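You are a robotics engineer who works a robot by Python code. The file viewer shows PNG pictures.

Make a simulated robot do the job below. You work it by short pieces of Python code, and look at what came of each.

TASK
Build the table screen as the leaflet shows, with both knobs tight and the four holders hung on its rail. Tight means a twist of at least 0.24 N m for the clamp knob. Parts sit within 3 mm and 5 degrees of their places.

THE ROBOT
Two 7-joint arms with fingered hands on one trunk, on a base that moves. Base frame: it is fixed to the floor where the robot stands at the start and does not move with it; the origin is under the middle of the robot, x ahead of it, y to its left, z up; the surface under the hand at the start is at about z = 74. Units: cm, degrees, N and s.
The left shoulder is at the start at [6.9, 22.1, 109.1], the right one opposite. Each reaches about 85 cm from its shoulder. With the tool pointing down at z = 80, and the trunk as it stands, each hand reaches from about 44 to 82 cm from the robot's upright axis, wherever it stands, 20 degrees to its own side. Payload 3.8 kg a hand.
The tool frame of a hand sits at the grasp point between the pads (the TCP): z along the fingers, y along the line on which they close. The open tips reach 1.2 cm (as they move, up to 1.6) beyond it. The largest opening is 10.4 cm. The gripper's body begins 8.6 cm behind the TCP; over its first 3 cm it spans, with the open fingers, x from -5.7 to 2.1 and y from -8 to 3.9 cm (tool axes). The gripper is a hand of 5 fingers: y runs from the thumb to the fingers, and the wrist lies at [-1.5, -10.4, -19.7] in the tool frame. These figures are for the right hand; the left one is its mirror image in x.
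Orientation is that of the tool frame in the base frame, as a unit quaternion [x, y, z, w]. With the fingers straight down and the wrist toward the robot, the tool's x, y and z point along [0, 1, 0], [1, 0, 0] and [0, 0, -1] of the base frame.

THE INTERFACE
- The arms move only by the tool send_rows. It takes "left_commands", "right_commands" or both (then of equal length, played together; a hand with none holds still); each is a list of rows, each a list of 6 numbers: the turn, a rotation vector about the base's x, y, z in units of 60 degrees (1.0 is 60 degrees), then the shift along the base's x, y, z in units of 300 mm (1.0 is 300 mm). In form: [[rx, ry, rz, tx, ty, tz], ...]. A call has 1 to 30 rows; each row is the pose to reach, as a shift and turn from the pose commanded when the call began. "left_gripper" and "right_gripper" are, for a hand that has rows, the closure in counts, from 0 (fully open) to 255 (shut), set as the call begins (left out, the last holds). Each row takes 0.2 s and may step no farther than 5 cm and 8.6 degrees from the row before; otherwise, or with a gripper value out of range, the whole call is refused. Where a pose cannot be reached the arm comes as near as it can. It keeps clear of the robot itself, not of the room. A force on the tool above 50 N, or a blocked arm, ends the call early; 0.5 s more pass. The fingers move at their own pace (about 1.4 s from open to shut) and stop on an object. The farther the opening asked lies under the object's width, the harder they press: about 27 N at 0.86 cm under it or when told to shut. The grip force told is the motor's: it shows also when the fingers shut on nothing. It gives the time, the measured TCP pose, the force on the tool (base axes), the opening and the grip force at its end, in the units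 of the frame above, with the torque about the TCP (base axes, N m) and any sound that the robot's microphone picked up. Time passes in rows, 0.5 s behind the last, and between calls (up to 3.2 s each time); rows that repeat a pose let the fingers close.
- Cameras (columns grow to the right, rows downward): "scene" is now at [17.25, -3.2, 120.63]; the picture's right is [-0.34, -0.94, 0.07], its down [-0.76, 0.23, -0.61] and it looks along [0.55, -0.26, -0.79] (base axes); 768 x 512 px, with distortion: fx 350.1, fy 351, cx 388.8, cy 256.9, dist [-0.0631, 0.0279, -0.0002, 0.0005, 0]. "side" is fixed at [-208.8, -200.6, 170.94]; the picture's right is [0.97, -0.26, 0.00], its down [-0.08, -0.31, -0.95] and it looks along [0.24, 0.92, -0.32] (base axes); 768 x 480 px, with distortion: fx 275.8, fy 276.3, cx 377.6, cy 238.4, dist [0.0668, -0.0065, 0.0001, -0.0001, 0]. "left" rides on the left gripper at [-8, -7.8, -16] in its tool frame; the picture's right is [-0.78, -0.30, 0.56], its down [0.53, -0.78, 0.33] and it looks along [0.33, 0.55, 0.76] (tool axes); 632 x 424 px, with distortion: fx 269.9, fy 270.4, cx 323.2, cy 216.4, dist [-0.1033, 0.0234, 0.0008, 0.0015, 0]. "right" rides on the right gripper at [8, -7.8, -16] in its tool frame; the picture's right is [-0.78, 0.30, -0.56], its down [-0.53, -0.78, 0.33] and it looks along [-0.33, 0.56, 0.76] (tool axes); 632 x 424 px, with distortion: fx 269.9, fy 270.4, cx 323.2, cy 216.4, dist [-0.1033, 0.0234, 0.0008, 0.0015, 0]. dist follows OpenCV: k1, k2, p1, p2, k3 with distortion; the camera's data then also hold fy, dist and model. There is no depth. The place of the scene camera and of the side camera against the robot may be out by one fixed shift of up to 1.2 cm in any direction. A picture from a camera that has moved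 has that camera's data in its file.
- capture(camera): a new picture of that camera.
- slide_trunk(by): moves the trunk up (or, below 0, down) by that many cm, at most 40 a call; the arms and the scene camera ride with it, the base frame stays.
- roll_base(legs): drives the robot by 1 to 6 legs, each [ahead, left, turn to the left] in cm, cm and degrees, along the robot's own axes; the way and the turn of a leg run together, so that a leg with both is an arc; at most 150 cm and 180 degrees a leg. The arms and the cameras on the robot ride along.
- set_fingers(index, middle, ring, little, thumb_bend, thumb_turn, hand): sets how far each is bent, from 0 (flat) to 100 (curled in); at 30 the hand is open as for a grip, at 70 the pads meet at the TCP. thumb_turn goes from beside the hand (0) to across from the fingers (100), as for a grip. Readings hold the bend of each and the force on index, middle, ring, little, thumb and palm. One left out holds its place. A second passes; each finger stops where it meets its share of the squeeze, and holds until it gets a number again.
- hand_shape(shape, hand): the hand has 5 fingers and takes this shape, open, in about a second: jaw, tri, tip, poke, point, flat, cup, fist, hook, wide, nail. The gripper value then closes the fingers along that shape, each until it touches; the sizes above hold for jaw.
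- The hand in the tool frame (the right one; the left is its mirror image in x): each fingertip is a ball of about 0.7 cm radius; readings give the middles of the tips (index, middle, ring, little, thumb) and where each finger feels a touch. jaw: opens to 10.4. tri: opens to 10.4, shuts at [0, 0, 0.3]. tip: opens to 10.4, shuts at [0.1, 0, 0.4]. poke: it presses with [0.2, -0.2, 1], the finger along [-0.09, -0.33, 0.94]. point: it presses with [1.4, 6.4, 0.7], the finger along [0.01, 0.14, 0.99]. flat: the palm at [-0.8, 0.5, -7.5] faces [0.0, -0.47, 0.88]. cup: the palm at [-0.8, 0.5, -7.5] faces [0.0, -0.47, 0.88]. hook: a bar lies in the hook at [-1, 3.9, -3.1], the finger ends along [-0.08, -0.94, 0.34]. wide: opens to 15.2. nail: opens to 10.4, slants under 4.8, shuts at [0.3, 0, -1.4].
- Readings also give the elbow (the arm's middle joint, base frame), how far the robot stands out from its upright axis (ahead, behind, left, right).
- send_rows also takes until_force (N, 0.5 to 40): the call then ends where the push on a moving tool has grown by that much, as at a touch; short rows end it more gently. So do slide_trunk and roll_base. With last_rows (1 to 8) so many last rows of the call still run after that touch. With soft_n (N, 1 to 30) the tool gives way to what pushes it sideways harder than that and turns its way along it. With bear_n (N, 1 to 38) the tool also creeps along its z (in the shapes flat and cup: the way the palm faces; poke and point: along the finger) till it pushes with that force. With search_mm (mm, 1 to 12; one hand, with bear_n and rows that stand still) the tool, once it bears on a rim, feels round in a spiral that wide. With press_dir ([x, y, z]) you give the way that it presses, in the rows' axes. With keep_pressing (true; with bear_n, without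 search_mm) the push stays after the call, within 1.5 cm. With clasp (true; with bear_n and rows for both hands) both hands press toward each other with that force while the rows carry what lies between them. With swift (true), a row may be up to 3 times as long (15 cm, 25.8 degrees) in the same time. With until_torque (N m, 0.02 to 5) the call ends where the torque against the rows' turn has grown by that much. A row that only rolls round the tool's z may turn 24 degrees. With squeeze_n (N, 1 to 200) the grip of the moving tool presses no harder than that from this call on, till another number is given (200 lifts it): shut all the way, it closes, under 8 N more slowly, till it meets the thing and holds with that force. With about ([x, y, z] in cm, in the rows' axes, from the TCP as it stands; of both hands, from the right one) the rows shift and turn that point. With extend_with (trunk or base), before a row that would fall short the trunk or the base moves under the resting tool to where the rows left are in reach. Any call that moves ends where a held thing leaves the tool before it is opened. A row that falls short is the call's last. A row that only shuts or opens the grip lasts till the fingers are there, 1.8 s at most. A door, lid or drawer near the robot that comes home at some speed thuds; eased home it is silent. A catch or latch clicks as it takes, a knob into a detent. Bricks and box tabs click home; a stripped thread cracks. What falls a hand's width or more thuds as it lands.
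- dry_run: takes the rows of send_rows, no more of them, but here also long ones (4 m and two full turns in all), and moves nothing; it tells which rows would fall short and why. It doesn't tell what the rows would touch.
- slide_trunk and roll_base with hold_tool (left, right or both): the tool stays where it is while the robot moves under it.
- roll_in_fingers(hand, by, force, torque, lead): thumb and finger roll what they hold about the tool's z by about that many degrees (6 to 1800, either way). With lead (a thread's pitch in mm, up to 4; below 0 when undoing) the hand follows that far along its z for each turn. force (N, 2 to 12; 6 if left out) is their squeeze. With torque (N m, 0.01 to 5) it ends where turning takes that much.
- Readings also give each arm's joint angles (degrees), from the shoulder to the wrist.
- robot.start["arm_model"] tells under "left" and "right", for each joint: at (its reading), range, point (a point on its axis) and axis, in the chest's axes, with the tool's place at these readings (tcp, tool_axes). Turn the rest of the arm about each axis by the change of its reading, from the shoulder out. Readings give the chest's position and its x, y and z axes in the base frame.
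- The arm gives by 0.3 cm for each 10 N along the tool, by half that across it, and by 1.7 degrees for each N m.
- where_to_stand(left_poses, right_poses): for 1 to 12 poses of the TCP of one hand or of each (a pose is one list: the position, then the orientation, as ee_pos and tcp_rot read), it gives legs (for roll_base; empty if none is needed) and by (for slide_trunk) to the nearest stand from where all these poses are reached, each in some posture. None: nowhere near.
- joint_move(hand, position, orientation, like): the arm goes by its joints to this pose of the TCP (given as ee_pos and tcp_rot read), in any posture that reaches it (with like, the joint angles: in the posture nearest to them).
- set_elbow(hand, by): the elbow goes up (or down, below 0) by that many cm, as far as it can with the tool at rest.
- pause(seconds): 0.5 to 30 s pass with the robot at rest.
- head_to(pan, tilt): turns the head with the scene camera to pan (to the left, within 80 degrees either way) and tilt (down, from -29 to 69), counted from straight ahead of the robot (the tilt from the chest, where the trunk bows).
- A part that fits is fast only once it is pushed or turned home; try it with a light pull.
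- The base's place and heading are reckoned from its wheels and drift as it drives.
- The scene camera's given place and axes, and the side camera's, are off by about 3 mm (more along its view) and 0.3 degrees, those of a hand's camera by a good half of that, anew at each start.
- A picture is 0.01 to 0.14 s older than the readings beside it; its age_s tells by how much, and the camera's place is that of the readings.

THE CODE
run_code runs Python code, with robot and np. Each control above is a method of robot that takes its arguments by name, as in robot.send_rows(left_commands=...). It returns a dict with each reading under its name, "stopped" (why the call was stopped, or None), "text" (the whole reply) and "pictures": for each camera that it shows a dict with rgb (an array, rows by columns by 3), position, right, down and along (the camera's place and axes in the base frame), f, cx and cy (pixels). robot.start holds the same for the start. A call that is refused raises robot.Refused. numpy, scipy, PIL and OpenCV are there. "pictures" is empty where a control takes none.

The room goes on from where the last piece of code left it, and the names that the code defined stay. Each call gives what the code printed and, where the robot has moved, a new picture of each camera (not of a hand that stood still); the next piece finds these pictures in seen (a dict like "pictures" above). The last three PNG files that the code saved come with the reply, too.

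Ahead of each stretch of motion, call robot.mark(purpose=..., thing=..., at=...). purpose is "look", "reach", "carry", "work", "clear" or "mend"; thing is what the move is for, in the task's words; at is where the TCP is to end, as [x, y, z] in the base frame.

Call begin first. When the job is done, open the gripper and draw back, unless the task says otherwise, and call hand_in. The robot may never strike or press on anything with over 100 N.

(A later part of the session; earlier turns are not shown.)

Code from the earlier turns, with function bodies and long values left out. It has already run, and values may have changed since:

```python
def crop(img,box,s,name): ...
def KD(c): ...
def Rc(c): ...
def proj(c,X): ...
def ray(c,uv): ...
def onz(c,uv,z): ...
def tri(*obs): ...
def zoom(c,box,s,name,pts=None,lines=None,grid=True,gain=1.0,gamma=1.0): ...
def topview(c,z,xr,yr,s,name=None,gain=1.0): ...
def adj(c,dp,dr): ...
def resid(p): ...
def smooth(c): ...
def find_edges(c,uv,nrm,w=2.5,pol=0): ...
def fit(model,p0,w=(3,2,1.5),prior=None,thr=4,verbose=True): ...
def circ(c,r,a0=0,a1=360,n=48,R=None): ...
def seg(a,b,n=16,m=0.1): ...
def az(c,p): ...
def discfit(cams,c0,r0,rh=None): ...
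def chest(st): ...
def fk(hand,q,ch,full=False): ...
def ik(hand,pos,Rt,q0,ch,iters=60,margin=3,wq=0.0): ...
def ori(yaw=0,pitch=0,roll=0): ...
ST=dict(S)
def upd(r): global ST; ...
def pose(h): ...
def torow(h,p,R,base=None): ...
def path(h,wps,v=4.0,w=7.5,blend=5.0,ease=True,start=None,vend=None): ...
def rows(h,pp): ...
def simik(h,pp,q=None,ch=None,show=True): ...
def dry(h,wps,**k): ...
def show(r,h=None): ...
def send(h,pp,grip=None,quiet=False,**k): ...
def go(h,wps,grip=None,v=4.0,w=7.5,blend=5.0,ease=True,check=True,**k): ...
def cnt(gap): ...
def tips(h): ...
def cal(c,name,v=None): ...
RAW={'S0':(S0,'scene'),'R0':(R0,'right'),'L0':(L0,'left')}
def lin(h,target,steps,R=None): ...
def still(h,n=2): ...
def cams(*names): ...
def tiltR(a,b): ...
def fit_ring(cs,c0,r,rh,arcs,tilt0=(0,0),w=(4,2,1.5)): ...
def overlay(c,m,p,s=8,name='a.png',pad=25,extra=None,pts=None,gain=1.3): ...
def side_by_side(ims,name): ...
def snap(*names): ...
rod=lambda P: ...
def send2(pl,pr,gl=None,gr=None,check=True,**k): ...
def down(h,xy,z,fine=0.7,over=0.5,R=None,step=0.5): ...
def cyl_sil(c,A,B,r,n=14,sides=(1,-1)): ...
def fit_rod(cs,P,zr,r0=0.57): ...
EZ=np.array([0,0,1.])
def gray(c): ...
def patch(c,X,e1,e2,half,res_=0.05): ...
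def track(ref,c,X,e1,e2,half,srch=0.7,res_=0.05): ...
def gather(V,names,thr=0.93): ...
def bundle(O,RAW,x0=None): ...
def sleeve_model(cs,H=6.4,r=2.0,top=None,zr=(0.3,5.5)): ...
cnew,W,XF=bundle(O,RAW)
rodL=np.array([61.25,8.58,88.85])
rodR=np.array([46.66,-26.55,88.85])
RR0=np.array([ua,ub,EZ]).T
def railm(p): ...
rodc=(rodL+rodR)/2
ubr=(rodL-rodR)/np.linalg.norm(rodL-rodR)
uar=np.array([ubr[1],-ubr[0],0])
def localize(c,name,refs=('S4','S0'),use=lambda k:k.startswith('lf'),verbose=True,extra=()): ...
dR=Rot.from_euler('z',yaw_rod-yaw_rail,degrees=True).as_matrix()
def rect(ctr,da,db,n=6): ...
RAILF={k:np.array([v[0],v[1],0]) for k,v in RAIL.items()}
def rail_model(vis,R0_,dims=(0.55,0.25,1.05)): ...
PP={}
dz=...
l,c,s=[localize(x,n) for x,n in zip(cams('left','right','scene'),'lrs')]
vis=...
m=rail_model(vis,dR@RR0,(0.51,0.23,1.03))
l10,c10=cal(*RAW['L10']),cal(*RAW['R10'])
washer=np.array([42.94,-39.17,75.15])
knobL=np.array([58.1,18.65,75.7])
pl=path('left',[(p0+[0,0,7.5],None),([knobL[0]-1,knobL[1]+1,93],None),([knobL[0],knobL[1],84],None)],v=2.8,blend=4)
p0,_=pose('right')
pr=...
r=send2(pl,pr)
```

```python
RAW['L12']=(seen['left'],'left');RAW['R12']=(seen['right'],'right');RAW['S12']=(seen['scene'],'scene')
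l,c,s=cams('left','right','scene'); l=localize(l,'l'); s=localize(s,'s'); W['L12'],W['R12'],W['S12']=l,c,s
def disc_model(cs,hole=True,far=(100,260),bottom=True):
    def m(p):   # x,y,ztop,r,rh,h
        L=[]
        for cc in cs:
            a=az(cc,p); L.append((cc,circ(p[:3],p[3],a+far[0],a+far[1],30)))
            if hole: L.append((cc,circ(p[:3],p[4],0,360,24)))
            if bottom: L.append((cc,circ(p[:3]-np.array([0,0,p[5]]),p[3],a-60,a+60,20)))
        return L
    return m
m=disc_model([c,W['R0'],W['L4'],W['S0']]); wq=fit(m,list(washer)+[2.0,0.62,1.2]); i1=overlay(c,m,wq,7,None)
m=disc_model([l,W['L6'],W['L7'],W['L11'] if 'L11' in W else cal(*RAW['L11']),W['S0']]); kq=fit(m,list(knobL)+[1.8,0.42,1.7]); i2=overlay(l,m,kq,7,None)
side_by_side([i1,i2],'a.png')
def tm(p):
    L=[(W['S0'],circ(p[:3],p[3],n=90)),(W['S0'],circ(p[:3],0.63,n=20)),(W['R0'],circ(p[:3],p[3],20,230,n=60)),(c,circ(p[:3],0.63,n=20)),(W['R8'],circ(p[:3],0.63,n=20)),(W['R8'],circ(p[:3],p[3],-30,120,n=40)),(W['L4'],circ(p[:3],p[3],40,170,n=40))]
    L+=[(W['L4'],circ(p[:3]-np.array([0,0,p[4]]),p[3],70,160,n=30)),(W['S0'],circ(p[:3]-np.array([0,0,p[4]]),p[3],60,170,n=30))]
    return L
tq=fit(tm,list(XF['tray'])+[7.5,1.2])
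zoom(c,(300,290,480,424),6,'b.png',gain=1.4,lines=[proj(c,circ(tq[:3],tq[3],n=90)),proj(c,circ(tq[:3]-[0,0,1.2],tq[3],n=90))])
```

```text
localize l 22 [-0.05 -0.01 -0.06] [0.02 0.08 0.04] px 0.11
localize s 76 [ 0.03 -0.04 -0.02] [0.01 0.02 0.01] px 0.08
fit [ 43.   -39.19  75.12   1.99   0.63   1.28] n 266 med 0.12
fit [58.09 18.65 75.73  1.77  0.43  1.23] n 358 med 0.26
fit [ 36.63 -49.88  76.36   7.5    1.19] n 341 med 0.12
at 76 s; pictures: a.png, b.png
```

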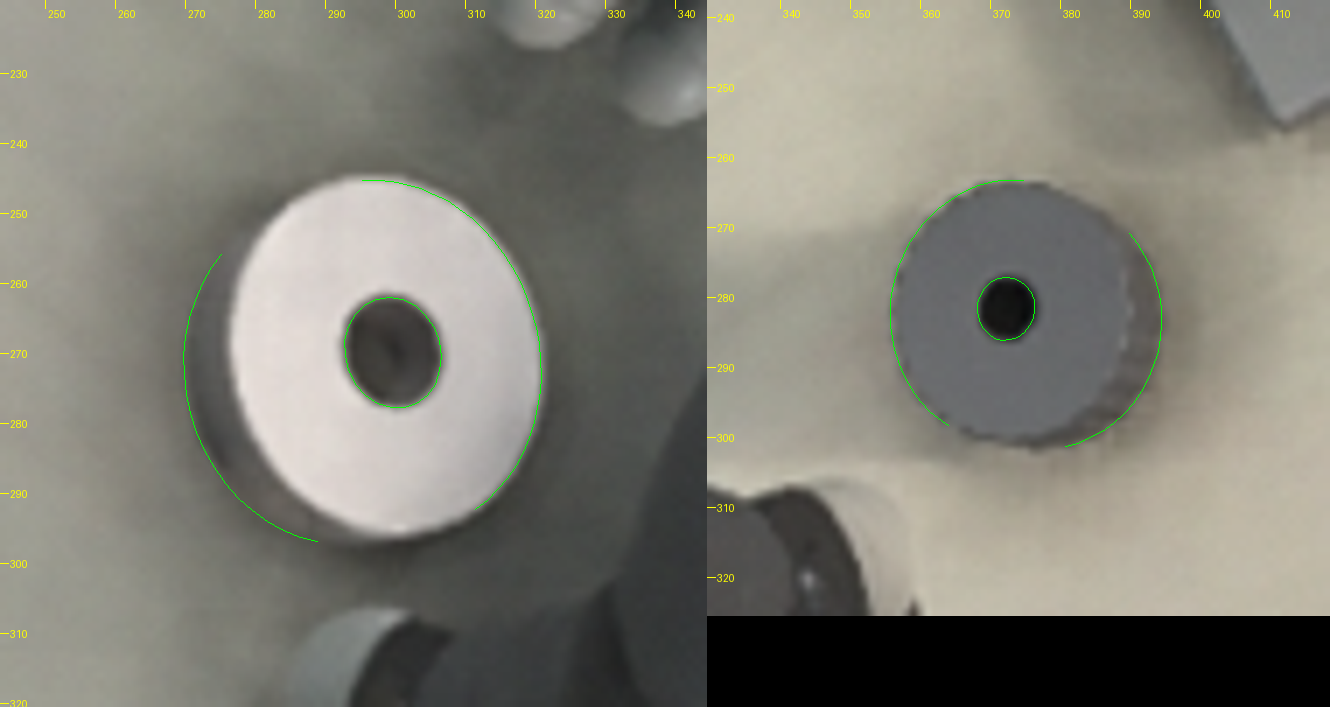

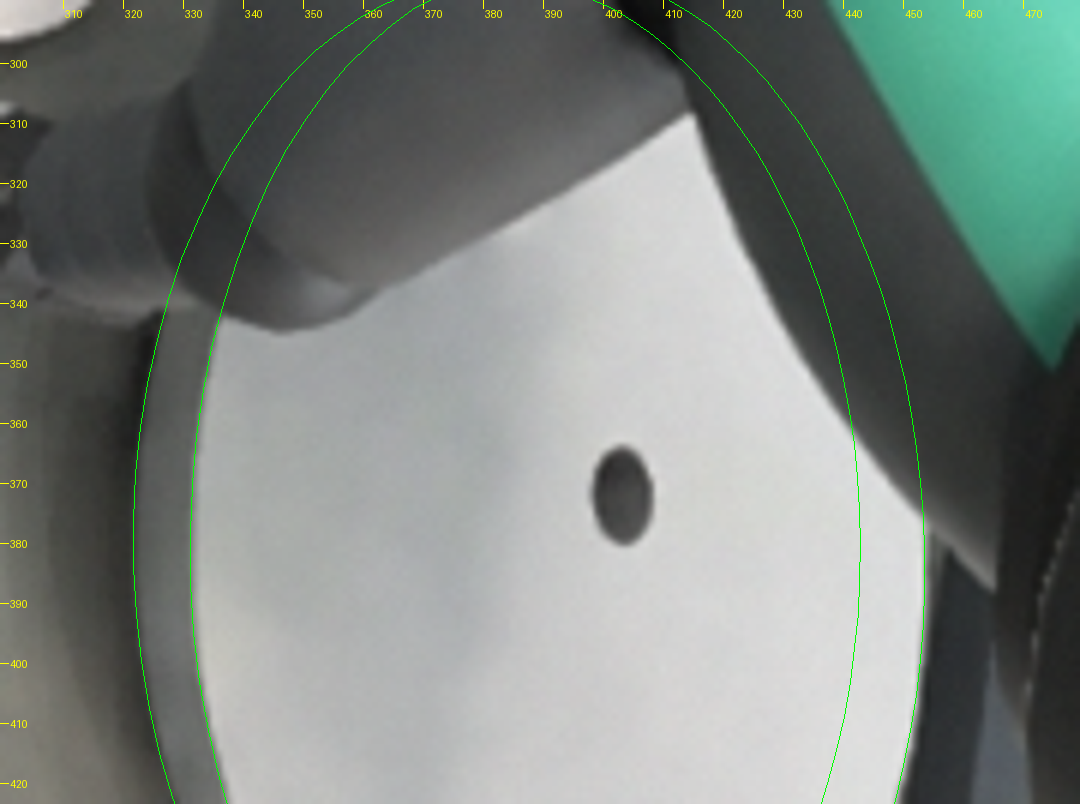

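```python
washer=wq[:3].copy(); knobL=kq[:3].copy(); tray=tq[:3].copy()
show(robot.hand_shape(shape='tip',hand='left'),'left')
pl=path('left',[([knobL[0]+0.1,knobL[1]-0.03,79],None),([knobL[0]+0.1,knobL[1]-0.03,75.6],None)],v=1.6)
pr=path('right',[([washer[0]+0.05,washer[1],76.5],None),([washer[0]+0.05,washer[1],75.25],None)],v=0.5,blend=0.5)
print(len(pl),len(pr)); r=send2(pl,pr,gl=cnt(5.4),gr=cnt(5.6)); print(tips('left'),tips('right'))
```

```text
t 77.1 stopped: None
  left [57.96 18.67 83.94] z [ 0. -0. -1.] y [ 0.92 -0.38  0.  ] F [-0.2, 0.4, 0.2] M [-0.02, 0.01, -0.02] gap 9.33 grip 0.0 ff [0.1, 0.1, 0.1, 0.0, 0.0, 0.0]
   q [65.0, 53.5, -54.2, 105.0, 57.4, -65.1, 22.3] tips [[-0.08, 5.84, 0.18], [0.82, -0.43, -4.28], [2.5, -0.68, -5.62], [3.66, -0.81, -6.21], [0.05, -5.87, 0.16]]
8 7
t 79.4 stopped: None
  left [58.5  18.63 75.74] z [ 0.  0. -1.] y [ 0.92 -0.39  0.  ] F [-0.4, -1.2, -0.9] M [0.02, 0.0, 0.01] gap 5.38 grip 0.1 ff [0.0, 0.1, 0.0, 0.0, 0.1, 0.0]
   q [57.9, 50.9, -57.2, 99.2, 51.0, -55.7, 21.6] tips [[-0.04, 3.42, 0.42], [0.91, -0.38, -4.68], [2.5, -0.68, -5.62], [3.66, -0.81, -6.21], [0.04, -3.5, 0.35]]
  right [ 43.2  -38.94  75.17] z [ 0. -0. -1.] y [ 0.98 -0.21  0.  ] F [-0.5, -0.4, -0.3] M [-0.03, 0.01, 0.0] gap 5.46 grip 0.0 ff [0.0, 0.0, 0.0, 0.1, 0.0, 0.0]
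   q [81.7, 97.0, -98.5, 125.7, 37.2, -43.8, 66.4] tips [[0.9, 3.43, 0.38], [-0.93, 3.47, 0.38], [-2.44, -0.65, -5.46], [-3.64, -0.93, -6.23], [0.0, -3.52, 0.29]]
   left joints allow a turn about the tool's z of : [120.0, -170.0]
   right joints allow a turn about the tool's z of : [120.0, -20.0]
  err L [0.31 0.01 0.14] R [ 0.15  0.25 -0.08]
[[61.64 17.27 75.32]
 [58.5  19.62 80.42]
 [58.84 21.2  81.36]
 [59.17 22.32 81.95]
 [55.29 20.02 75.39]] [[ 46.74 -38.78  74.79]
 [ 46.4  -40.58  74.8 ]
 [ 42.05 -41.18  80.63]
 [ 41.52 -42.29  81.4 ]
 [ 39.76 -38.2   74.87]]
at 79 s; pictures: scene, right, left, side
```

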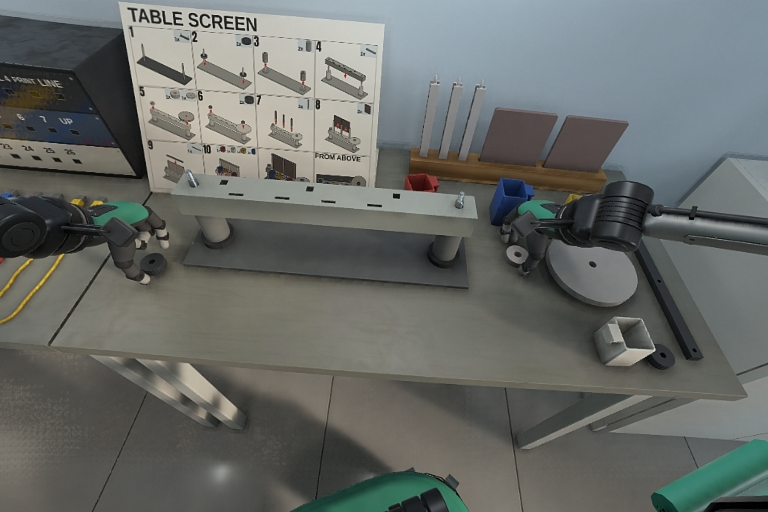

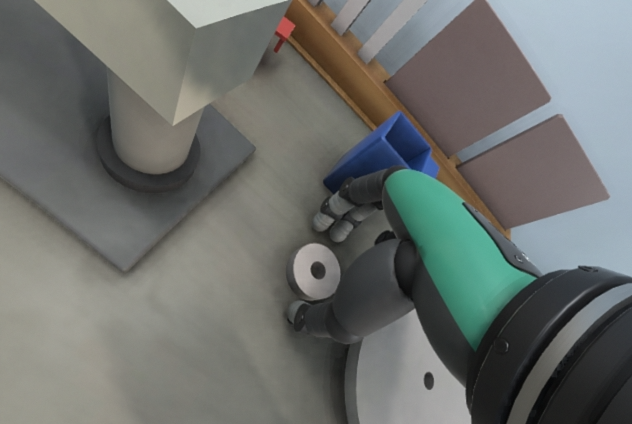

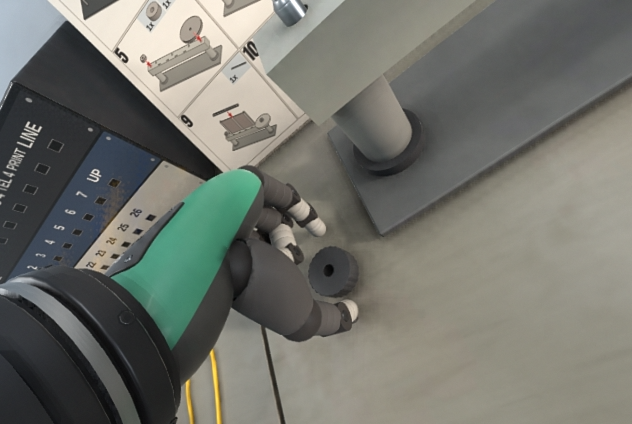

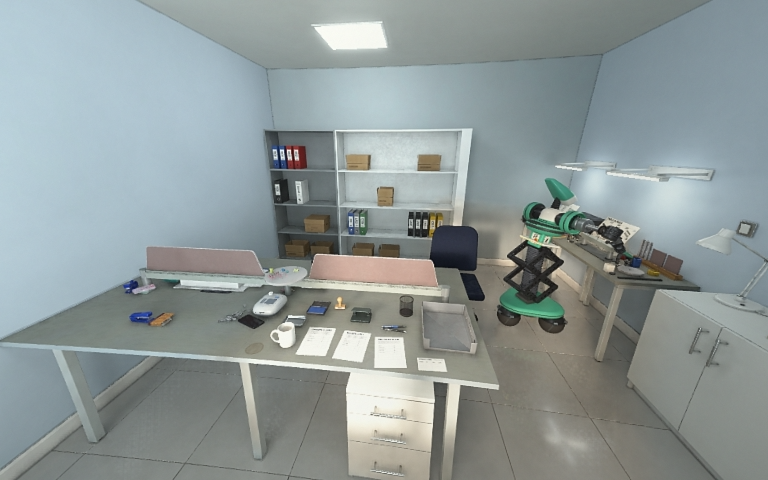

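```python
dl=np.array([-0.28,0.0,-0.15])/30; dr_=np.array([-0.1,-0.16,0.0])/30
r=robot.send_rows(left_commands=[[0,0,0,*dl]]*6,right_commands=[[0,0,0,*dr_]]*6,left_gripper=255,right_gripper=255,squeeze_n=9); show(r)
```

```text
t 81.2 stopped: None
  left [58.11 18.53 75.61] z [ 0.  0. -1.] y [ 0.92 -0.38  0.  ] F [0.2, 0.7, 0.5] M [0.0, 0.02, 0.0] gap 2.73 grip 9.4 ff [8.6, 0.1, 0.1, 0.0, 8.7, 0.0]
   q [57.4, 51.3, -57.2, 99.9, 50.7, -55.5, 22.0] tips [[0.04, 1.96, 0.38], [0.9, -0.35, -5.21], [2.49, -0.76, -6.16], [3.6, -0.8, -6.64], [0.02, -2.41, 0.26]]
  right [ 43.22 -39.35  75.23] z [ 0. -0. -1.] y [ 0.98 -0.21  0.  ] F [0.2, -1.0, 1.2] M [-0.02, 0.02, -0.03] gap 3.09 grip 7.0 ff [4.4, 2.7, 0.0, 0.0, 7.8, 0.0]
   q [81.6, 97.4, -98.5, 125.6, 37.4, -43.4, 66.0] tips [[0.86, 2.11, 0.39], [-0.9, 2.16, 0.24], [-2.45, -0.75, -5.96], [-3.56, -0.66, -6.55], [-0.02, -2.56, 0.26]]
   left_mean force : [-0.36, 0.28, 0.13]
   left_touch : [[-0.01, 1.5, 0.41], None, None, None, [-0.07, -1.79, 0.34]]
   right_mean force : [0.48, -0.09, 1.15]
   right_touch : [[0.6, 1.69, 0.36], [-0.83, 1.65, 0.37], None, None, [-0.17, -2.25, 0.32]]
   left joints allow a turn about the tool's z of : [120.0, -170.0]
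   right joints allow a turn about the tool's z of : [120.0, -20.0]
at 81 s; pictures: scene, right, left, side
```

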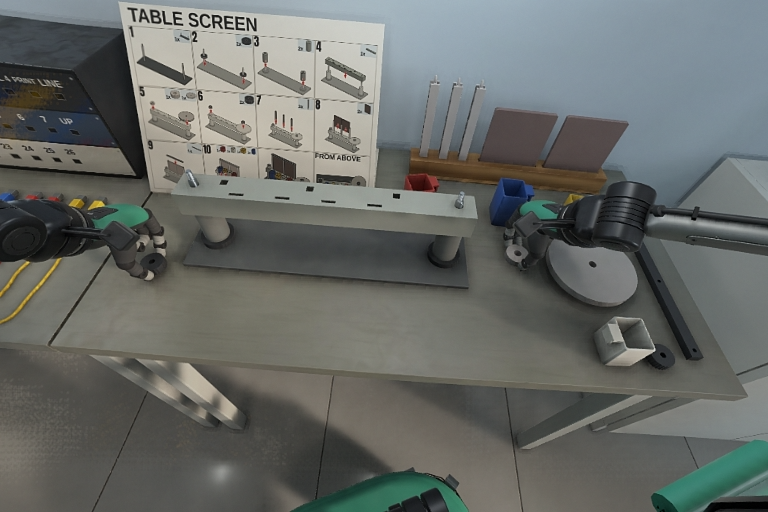

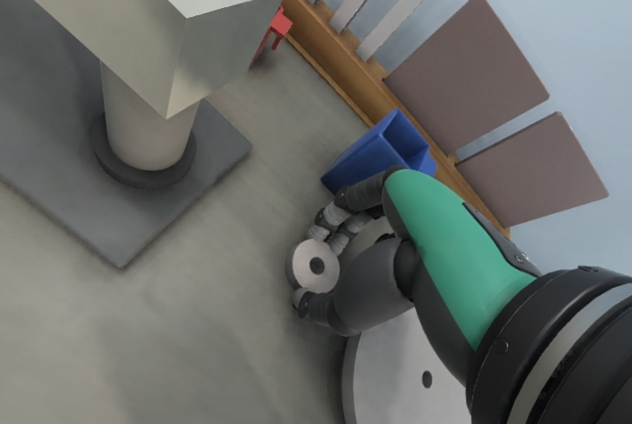

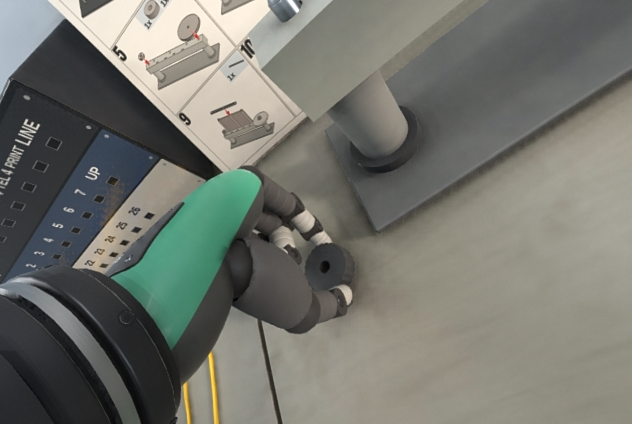

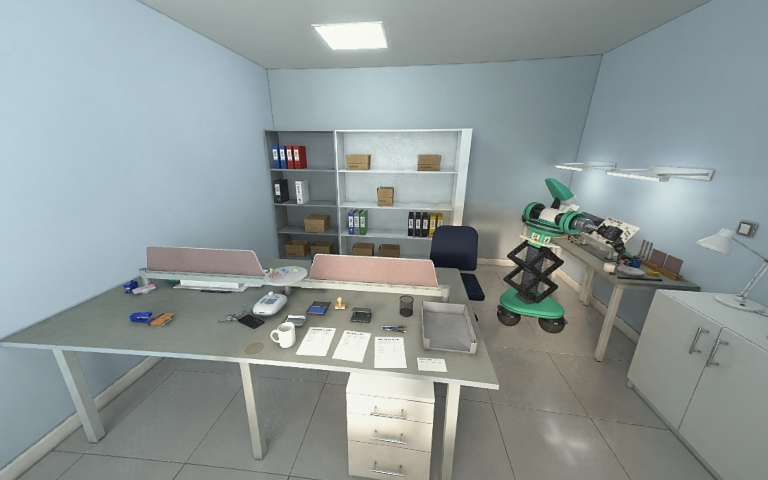

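```python
robot.mark(purpose='carry',thing='small ring onto the left rod',at=[61.25,8.6,87.9])
p0,R0_=pose('left'); pl=path('left',[(p0+[0,0,3],None),([61.5,31,87],None)],v=1.4,blend=3)
p0,R0_=pose('right'); Rg=ori(10); tg=np.r_[rodL[:2]-0.05,91.0]
pr=[(p0+[0,0,z],R0_) for z in(0.3,1.0)]
pr+=path('right',[(p0+[-1,0,17],None),([50,-15,95],ori(0)),(tg+[0,0,4],Rg),(tg,None)],v=4.2,blend=4,start=pr[-1])
print(len(pl),len(pr)); simik('right',pr); r=send2(pl,pr)
```

```text
15 21
right q [ 98.   9. -83.  77.  53. -76.  60.] elbow [ 36. -24. 108.] err 0.01 0.0 worst 0.02
t 86.5 stopped: None
  left [61.6  30.92 86.75] z [ 0.  0. -1.] y [ 0.92 -0.39  0.  ] F [-0.1, 1.2, -0.3] M [0.01, -0.02, 0.01] gap 2.61 grip 9.2 ff [9.2, 0.1, 0.0, 0.0, 9.2, 0.0]
   q [67.9, 60.5, -49.5, 90.9, 73.6, -63.1, 0.6] tips [[0.04, 1.96, 0.38], [0.76, -0.14, -5.78], [2.49, -0.39, -6.63], [3.79, -0.47, -7.13], [0.02, -2.41, 0.26]]
  right [61.04  8.71 90.76] z [-0.    0.01 -1.  ] y [0.99 0.17 0.  ] F [0.2, 0.5, -0.4] M [0.02, -0.02, 0.0] gap 3.06 grip 9.5 ff [5.1, 3.8, 0.1, 0.0, 8.4, 0.0]
   q [99.6, 9.5, -84.9, 78.0, 54.9, -74.9, 61.8] tips [[0.86, 2.11, 0.39], [-0.9, 2.16, 0.24], [-2.48, -0.46, -6.51], [-3.71, -0.56, -7.13], [-0.02, -2.51, 0.37]]
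   left_touch : [[0.09, 1.52, 0.45], None, None, None, [-0.01, -1.82, 0.27]]
   right_touch : [[0.6, 1.7, 0.35], [-0.74, 1.66, 0.28], None, None, [-0.14, -2.04, 0.39]]
   left joints allow a turn about the tool's z of : [80.0, -160.0]
   right joints allow a turn about the tool's z of : [70.0, -90.0]
  err L [ 0.1  -0.08 -0.25] R [-0.16  0.18 -0.24]
at 87 s; pictures: scene, right, left, side
```

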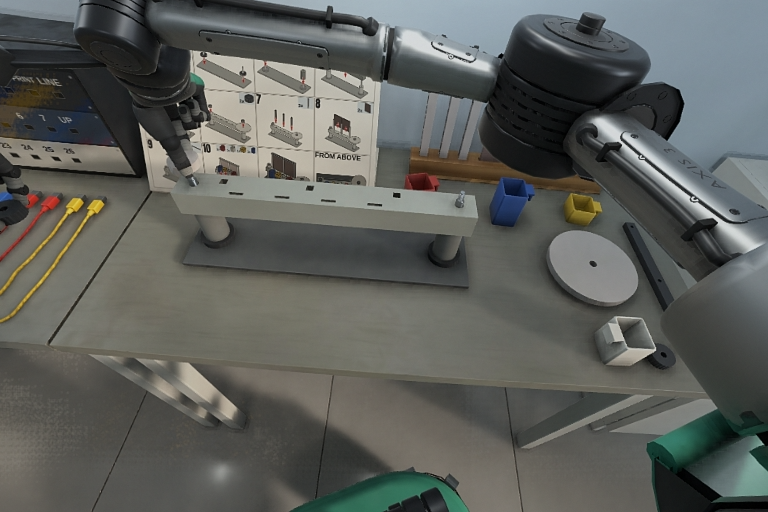

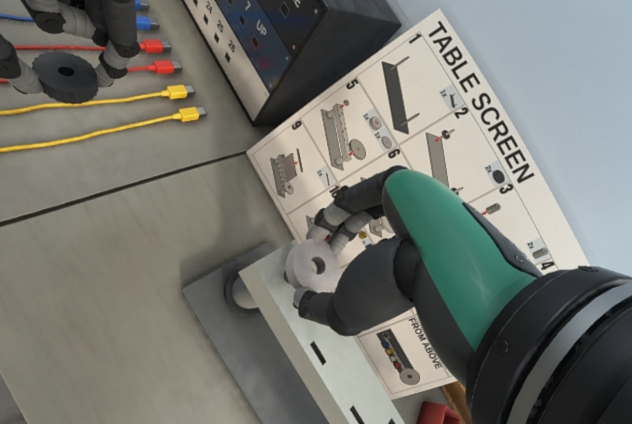

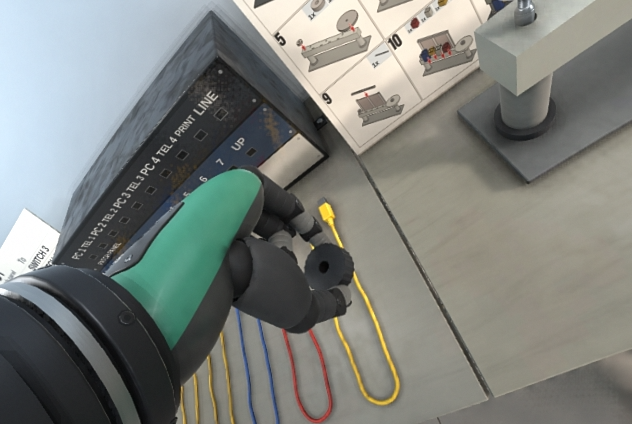

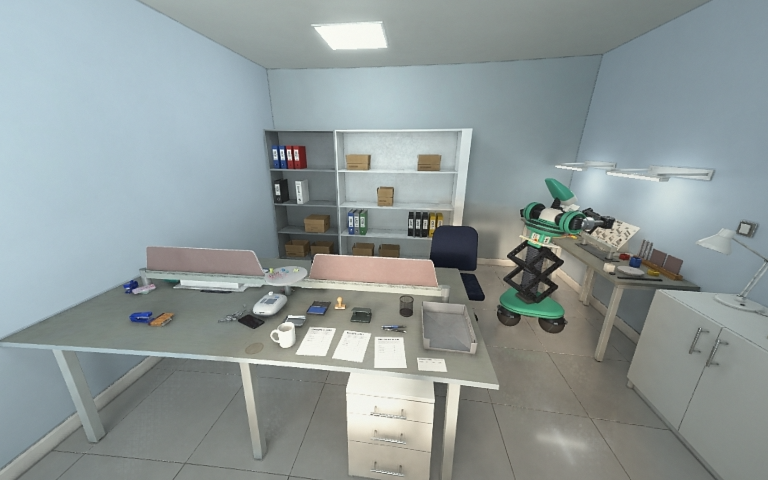

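```python
RAW['L13']=(seen['left'],'left');RAW['R13']=(seen['right'],'right')
l,c,s=[localize(x,n) for x,n in zip(cams('left','right','scene'),'lrs')]; W['R13']=c; W['L13']=l
p0,R0_=pose('right')
def m(p): 
    R=tiltR(p[3],p[4]); return [(c,circ(p[:3],0.63,n=24,R=R)),(c,circ(p[:3],2.0,50,160,20,R)),(c,circ(p[:3],2.0,-70,-25,8,R))]
q=fit(m,list(p0+[0,0,-0.11])+[0,0],prior=lambda q:[(q[2]-(p0[2]-0.11))*15,q[3]*.5,q[4]*.5]); print(R0_.T@(q[:3]-p0),q[:2]-rodL[:2])
rc2=np.r_[rodc[:2],86.47]; RR1=np.array([uar,ubr,EZ]).T
ol=[rc2+np.array(e)@RR1.T for e in([[-2.3,5,0],[-2.3,21.5,0],[2.3,21.5,0],[2.3,5,0]],)]
ol=[np.vstack([seg(ol[0][i],ol[0][i+1],10,0) for i in range(3)])]+[rc2+np.vstack(rect(RAILF['sl1'],.23,1.03))@RR1.T]
side_by_side([zoom(c,(225,215,365,375),6,None,lines=[proj(c,x[1]) for x in m(q)]+[proj(c,e) for e in ol]+[proj(c,circ(rodL,0.38))]),zoom(l,(460,0,580,110),6,None,lines=[proj(l,e) for e in ol]+[proj(l,circ(rodL*[1,1,0]+[0,0,86.47],0.59))])],'a.png')
```

```text
localize l 12 [-0.12  0.09  0.05] [ 0.03  0.01 -0.  ] px 0.19
localize r 32 [ 0.06 -0.04 -0.08] [0.02 0.09 0.03] px 0.14
localize s 42 [-0.01 -0.01  0.  ] [ 0.01 -0.    0.  ] px 0.06
fit [61.2   8.49 90.66 -0.11 -0.11] n 46 med 0.07
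[-0.24  0.12  0.1 ] [-0.05 -0.09]
at 87 s; pictures: a.png
```

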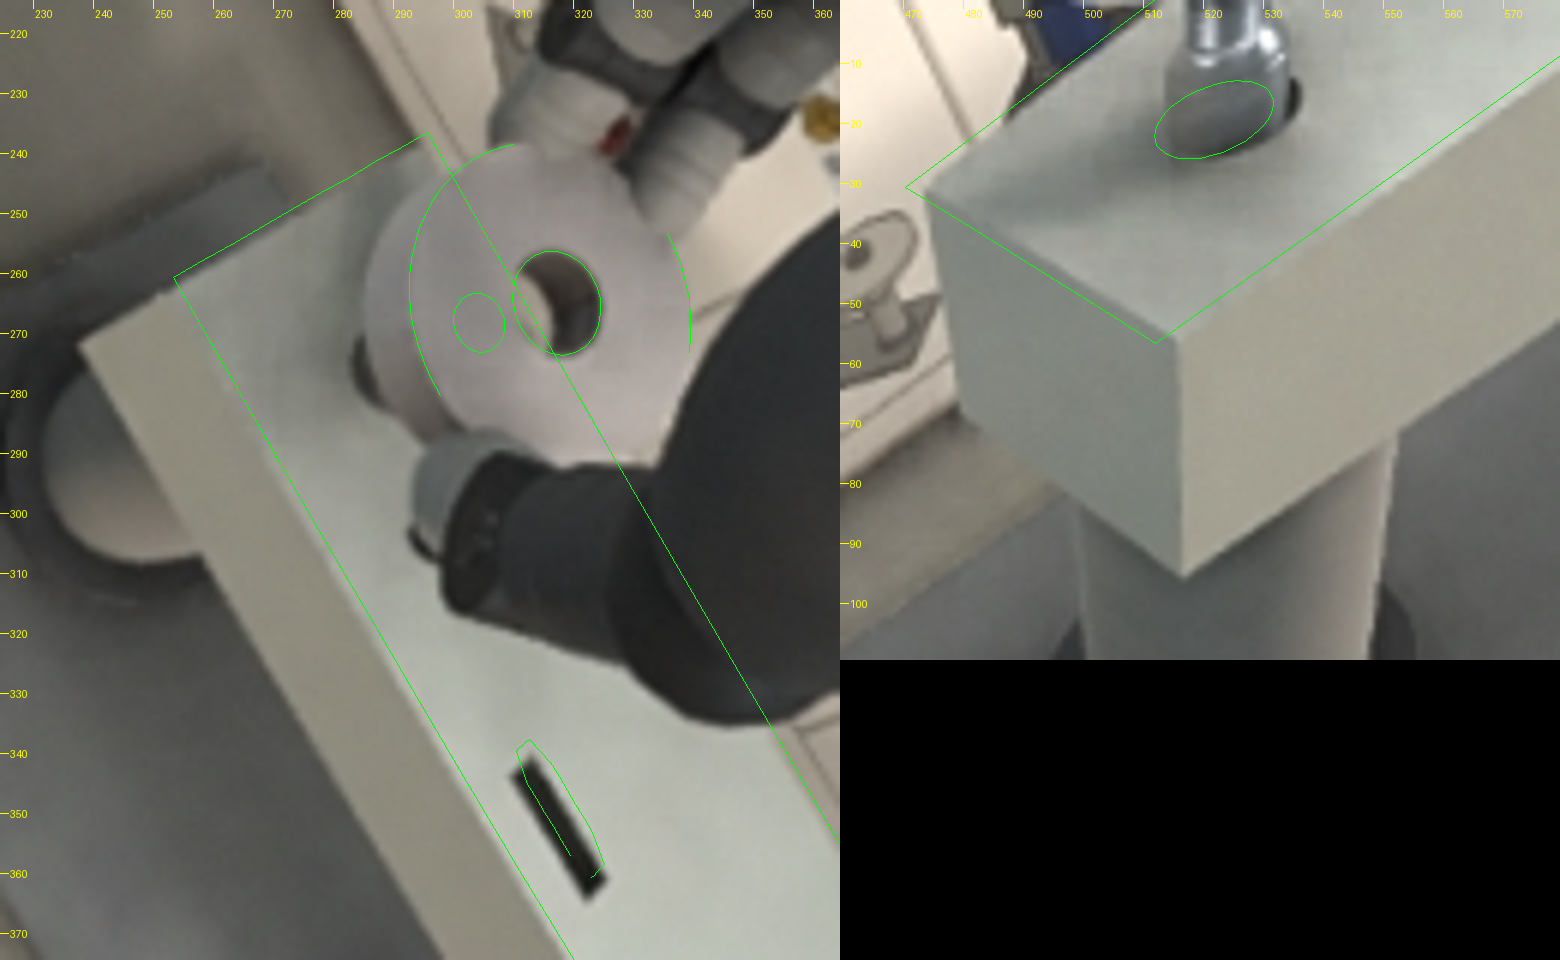

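```python
p0,R0_=pose('right')
r=send('right',down('right',p0[:2]+[0.03,-0.03],87.8,step=0.4),until_force=3.5)
if pose('right')[0][2]<88.0:
    robot.mark(purpose='clear',thing='small ring',at=[61.0,8.7,93])
    r=send('right',still('right',1),grip=cnt(5.6))
```

```text
t 90.2 stopped: stopped in row 15 (right hand): the force on the tool changed by as much as was asked; the commanded pose now lies on the row's line, as far along as the tool got
  right [61.12  8.65 87.82] z [ 0.    0.01 -1.  ] y [0.99 0.17 0.  ] F [-0.3, 0.0, 1.7] M [0.03, -0.02, 0.01] gap 3.11 grip 9.1 ff [6.5, 3.6, 0.1, 0.0, 9.2, 0.1]
   q [96.6, 9.7, -86.2, 78.0, 52.1, -72.7, 62.9] tips [[0.86, 2.11, 0.39], [-0.9, 2.16, 0.24], [-2.48, -0.46, -6.51], [-3.71, -0.56, -7.13], [0.08, -2.47, 0.34]]
   left_touch : [[0.07, 1.49, 0.41], None, None, None, [-0.04, -1.82, 0.27]]
   right_touch : [[0.74, 1.84, 0.42], [-0.86, 1.58, 0.35], None, None, [-0.1, -2.14, 0.4]]
   right joints allow a turn about the tool's z of : [70.0, -90.0]
   stopped in row 15 (right hand) : the force on the tool changed by as much as was asked; the commanded pose now lies on the row's line, as far along as the tool got
t 92.0 stopped: None
  right [61.15  8.63 87.72] z [-0.    0.01 -1.  ] y [0.99 0.17 0.  ] F [0.2, 0.1, 0.0] M [0.02, 0.03, 0.0] gap 5.63 grip 0.1 ff [0.0, 0.0, 0.1, 0.0, 0.0, 0.1]
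   q [96.6, 9.7, -86.3, 77.9, 52.1, -72.7, 62.9] tips [[0.86, 3.56, 0.49], [-0.93, 3.46, 0.43], [-2.54, -0.74, -5.54], [-3.74, -0.79, -6.24], [-0.08, -3.53, 0.19]]
   left_mean force : [0.09, -0.12, -0.19]
   left_touch : [[0.11, 1.48, 0.34], None, None, None, [-0.03, -1.8, 0.26]]
   right_mean force : [-0.05, -0.05, 0.58]
   right joints allow a turn about the tool's z of : [70.0, -90.0]
at 92 s; pictures: scene, right, side
```

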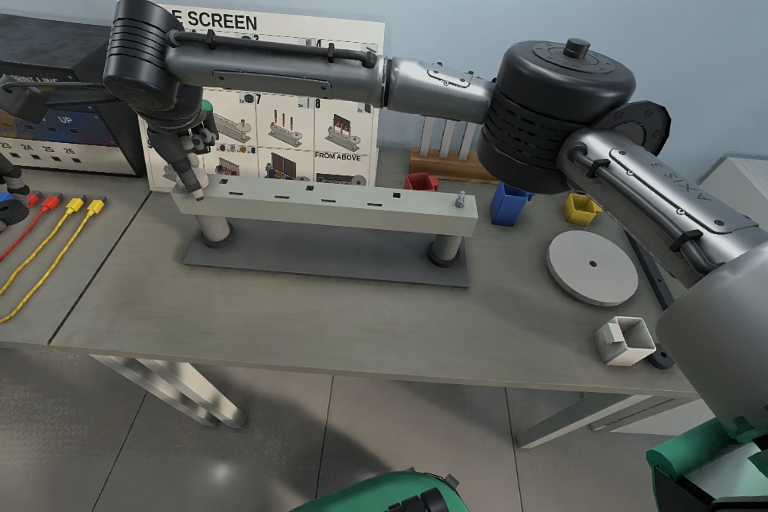

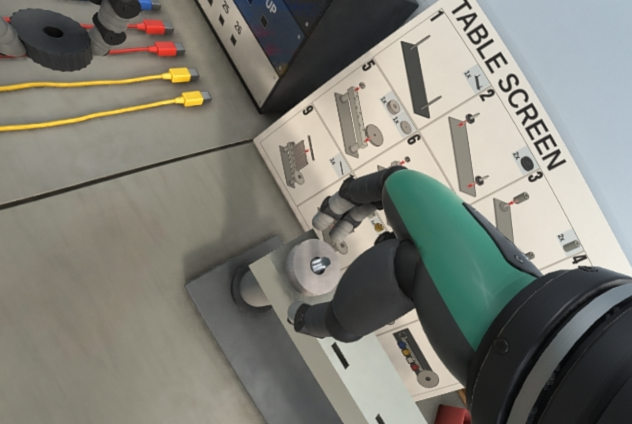

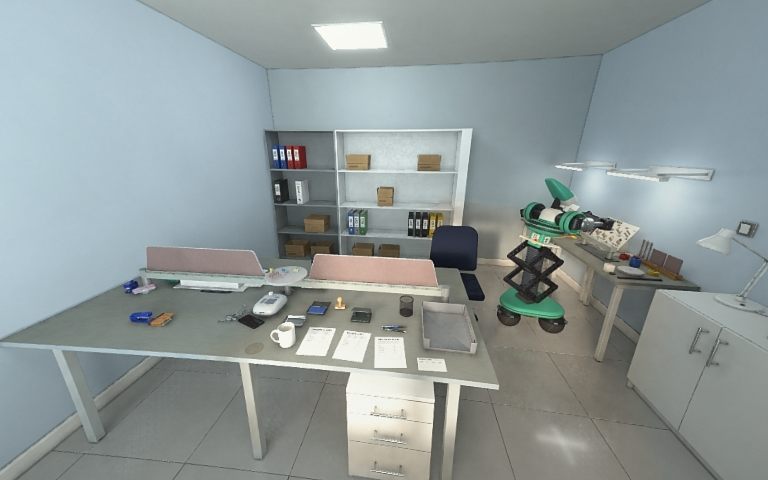

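```python
robot.mark(purpose='reach',thing='round tray',at=[36.6,-49.9,75.0])
p0,R0_=pose('right'); Rg=ori(20)
pr=path('right',[(p0+[0,0,6.5],None),([45,-25,96],ori(12)),([tray[0],tray[1],93],Rg),([tray[0],tray[1],84],None)],v=4.6,blend=5)
q=simik('right',pr); simik('right',path('right',[([tray[0],tray[1],74],Rg)],start=pr[-1]),q)
print(len(pr)); d=robot.dry_run(right_commands=rows('right',pr+[(np.r_[tray[:2],74],Rg)])); print(d['text'][:200])
if 'every row' in d['text']:
    r=send('right',pr,grip=0)
    show(robot.hand_shape(shape='wide',hand='right'),'right'); print(ST['right_bend'])
```

```text
right q [ 96. 118. -96. 114. 108. -47. -34.] elbow [ -5. -49. 110.] err 0.0 0.0 worst 0.01
right q [  96.  112. -112.  107.  111.  -31.  -43.] elbow [ -2. -50. 109.] err 0.0 0.0 worst 0.0
19
every row is in reach
right fingertips at the last pose, as now bent (base frame): [[39.6, -47.8, 73.6], [40.1, -49.6, 73.6], [36.8, -52.5, 79.6], [37.1, -53.6, 80.3], [33.2, -51.1, 73.7]]
t 96.2 stopped: None
  right [ 36.69 -49.69  83.73] z [-0.   -0.01 -1.  ] y [ 0.94  0.34 -0.  ] F [-0.8, 0.7, 0.0] M [0.01, 0.01, 0.0] gap 9.59 grip 0.0 ff [0.1, 0.0, 0.0, 0.0, 0.0, 0.0]
   q [96.3, 118.7, -96.0, 114.3, 107.8, -46.3, -34.2] tips [[0.93, 5.98, 0.28], [-0.9, 5.87, 0.42], [-2.54, -0.74, -5.54], [-3.56, -0.82, -6.16], [0.07, -5.9, 0.11]]
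   left_touch : [[0.04, 1.47, 0.37], None, None, None, [0.02, -1.79, 0.33]]
   right joints allow a turn about the tool's z of : [170.0, -160.0]
t 97.3 stopped: None
  right [ 36.74 -49.62  83.77] z [-0.   -0.01 -1.  ] y [ 0.94  0.34 -0.  ] F [-0.1, 0.2, -0.2] M [0.01, 0.0, 0.03] gap 15.09 grip 0.0 ff [0.1, 0.0, 0.1, 0.0, 0.0, 0.0]
   q [96.4, 118.6, -95.9, 114.2, 107.8, -46.5, -34.1] tips [[0.64, 8.21, -1.39], [-1.13, 8.24, -1.21], [-2.83, 7.42, -1.21], [-4.69, 6.87, -2.88], [-0.03, -8.32, -1.48]]
   left_touch : [[0.1, 1.51, 0.38], None, None, None, [0.03, -1.85, 0.31]]
[14.0, 16.0, 20.0, 13.0, 0.0, 100.0]
at 97 s; pictures: scene, right, side
```

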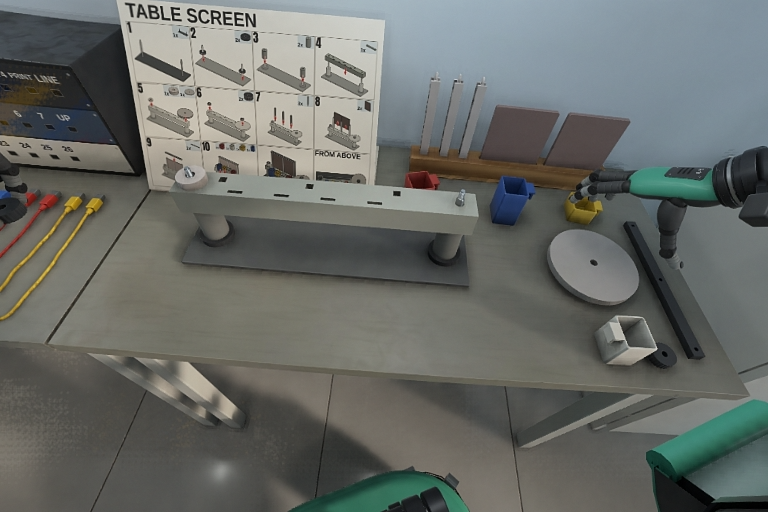

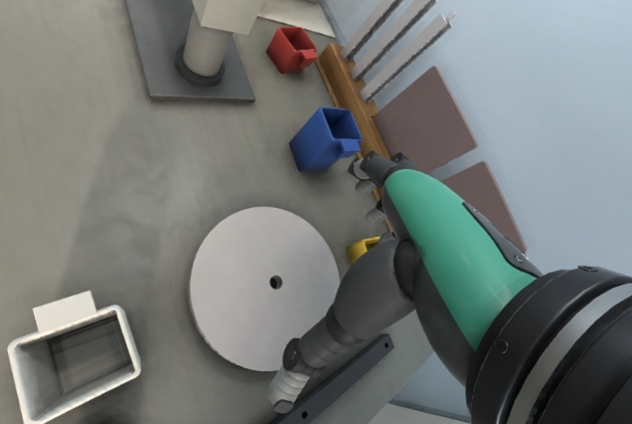

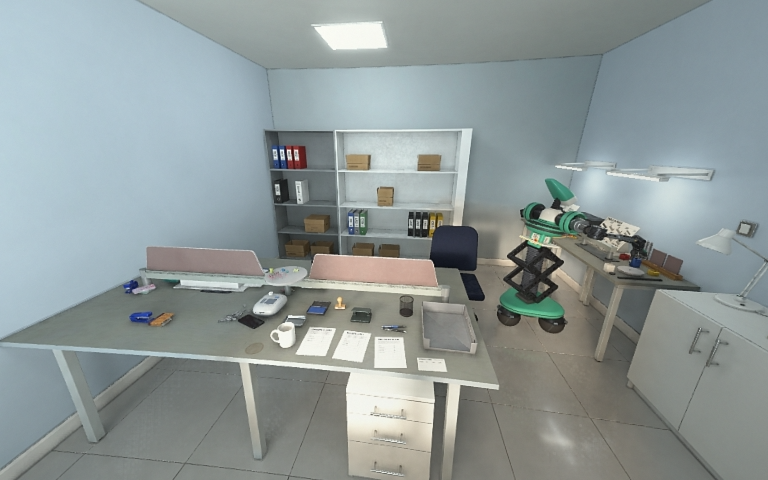

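```python
RAW['R14']=(seen['right'],'right');RAW['S14']=(seen['scene'],'scene')
c,s=cams('right','scene'); s=localize(s,'s'); W['R14']=c; W['S14']=s
q=fit(lambda p:[(c,circ(p[:3],0.63,n=20)),(c,circ(p[:3],7.5,-10,185,60)),(s,circ(p[:3],7.5,n=90)),(s,circ(p[:3],0.63,n=20))],tray)
side_by_side([zoom(s,(560,150,720,290),6,None,pts=proj(s,tips('right')),gain=1.4),zoom(c,(250,130,430,424),3,None,pts=proj(c,tips('right')),gain=1.3)],'a.png')
zoom(c,(0,270,180,424),6,'b.png')
```

```text
localize s 76 [-0.01 -0.    0.02] [ 0.01  0.01 -0.  ] px 0.05
fit [ 36.6  -49.8   76.42] n 187 med 0.13
at 97 s; pictures: a.png, b.png
```

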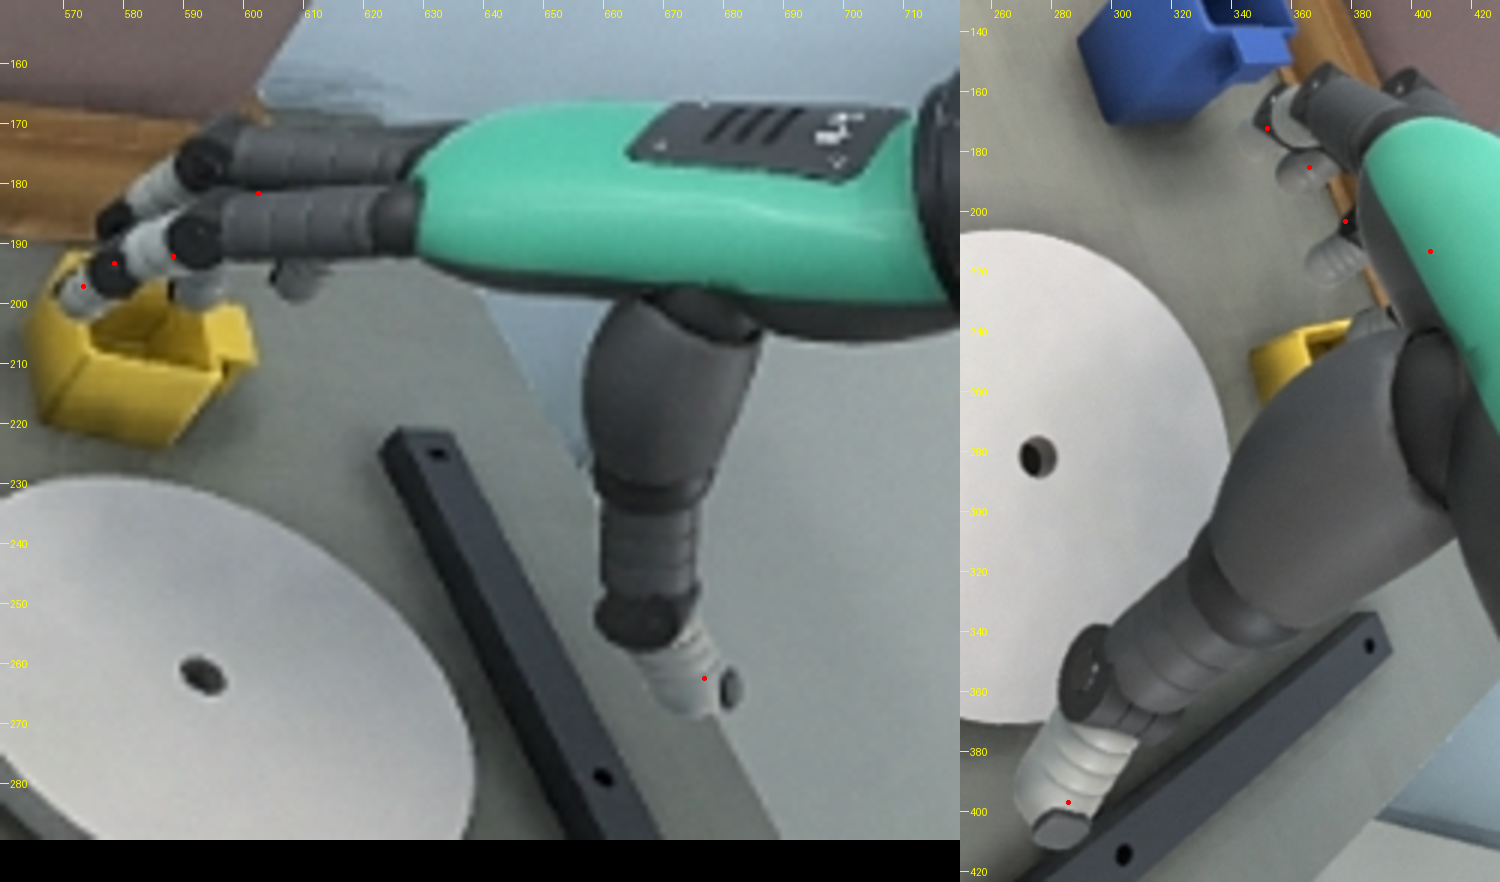

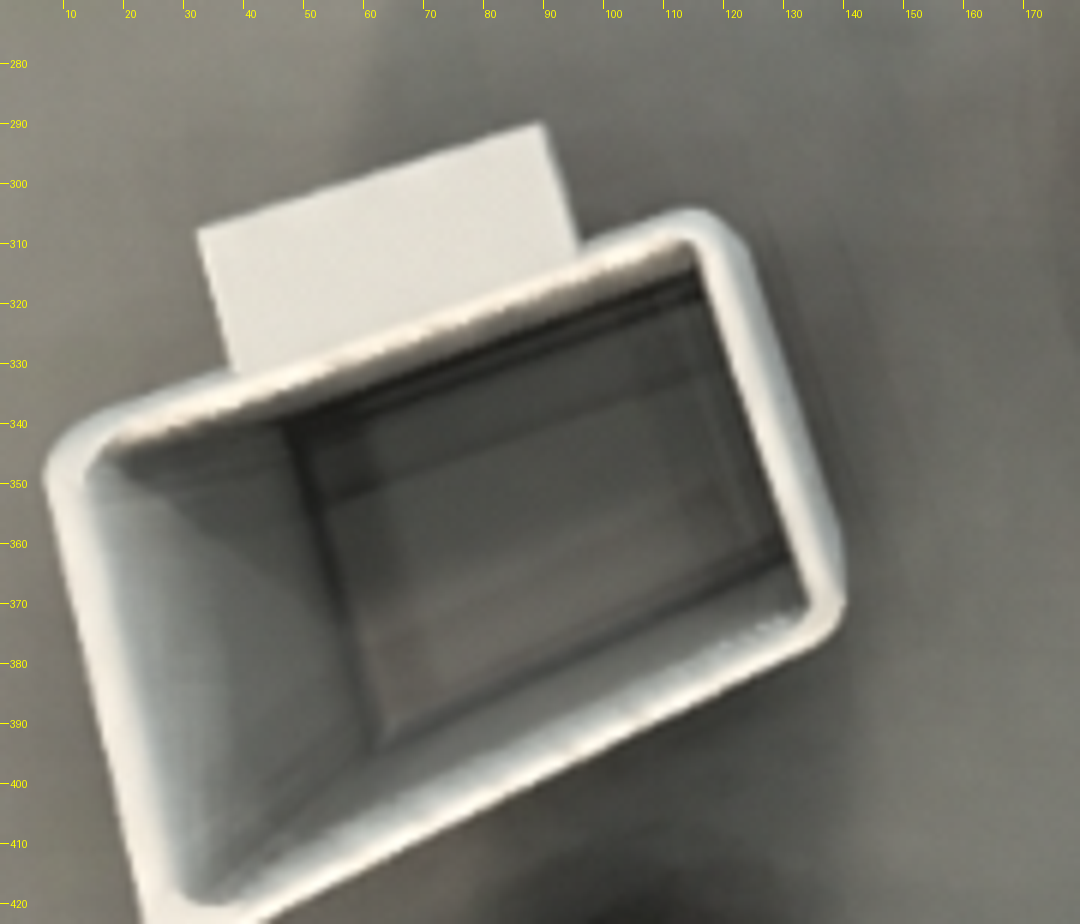

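```python
p0,R0_=pose('right')
for nm,a,b in(('thumb IP',(666.5,252),(297,357)),('thumb tip',(676,262.5),(285,396)),('thumb MCP',(668.5,231),(338,325)),('index PIP',(593,188),(371,160)),('index DIP',(578,195),(356,166)),('index tip',(573,198),(350,174))):
    X,e=tri((s,np.array(a)),(c,np.array(b))); print(nm,R0_.T@(X-p0),e)
c2,s2=snap('right','scene')
side_by_side([zoom(s2,(560,150,720,290),6,None,pts=proj(s2,tips('right')),gain=1.4),zoom(c2,(320,130,430,250),6,None,pts=proj(c2,tips('right')),gain=1.3)],'a.png')
```

```text
thumb IP [ 0.61 -6.4  -2.41] [array([-0.1, -0.1]), array([-0.2,  0.3])]
thumb tip [-0.   -8.26 -1.43] [array([0.1, 0.1]), array([ 0.2, -0.4])]
thumb MCP [ 0.58 -4.7  -5.18] [array([0., 0.]), array([ 0.1, -0.1])]
index PIP [ 1.41  6.39 -5.03] [array([-0.,  0.]), array([ 0.1, -0. ])]
index DIP [ 1.13  7.72 -2.56] [array([ 0.1, -0.3]), array([-0.6,  0.3])]
index tip [ 0.63  8.19 -1.17] [array([-0. ,  0.3]), array([ 0.4, -0.2])]
at 97 s; pictures: a.png
```

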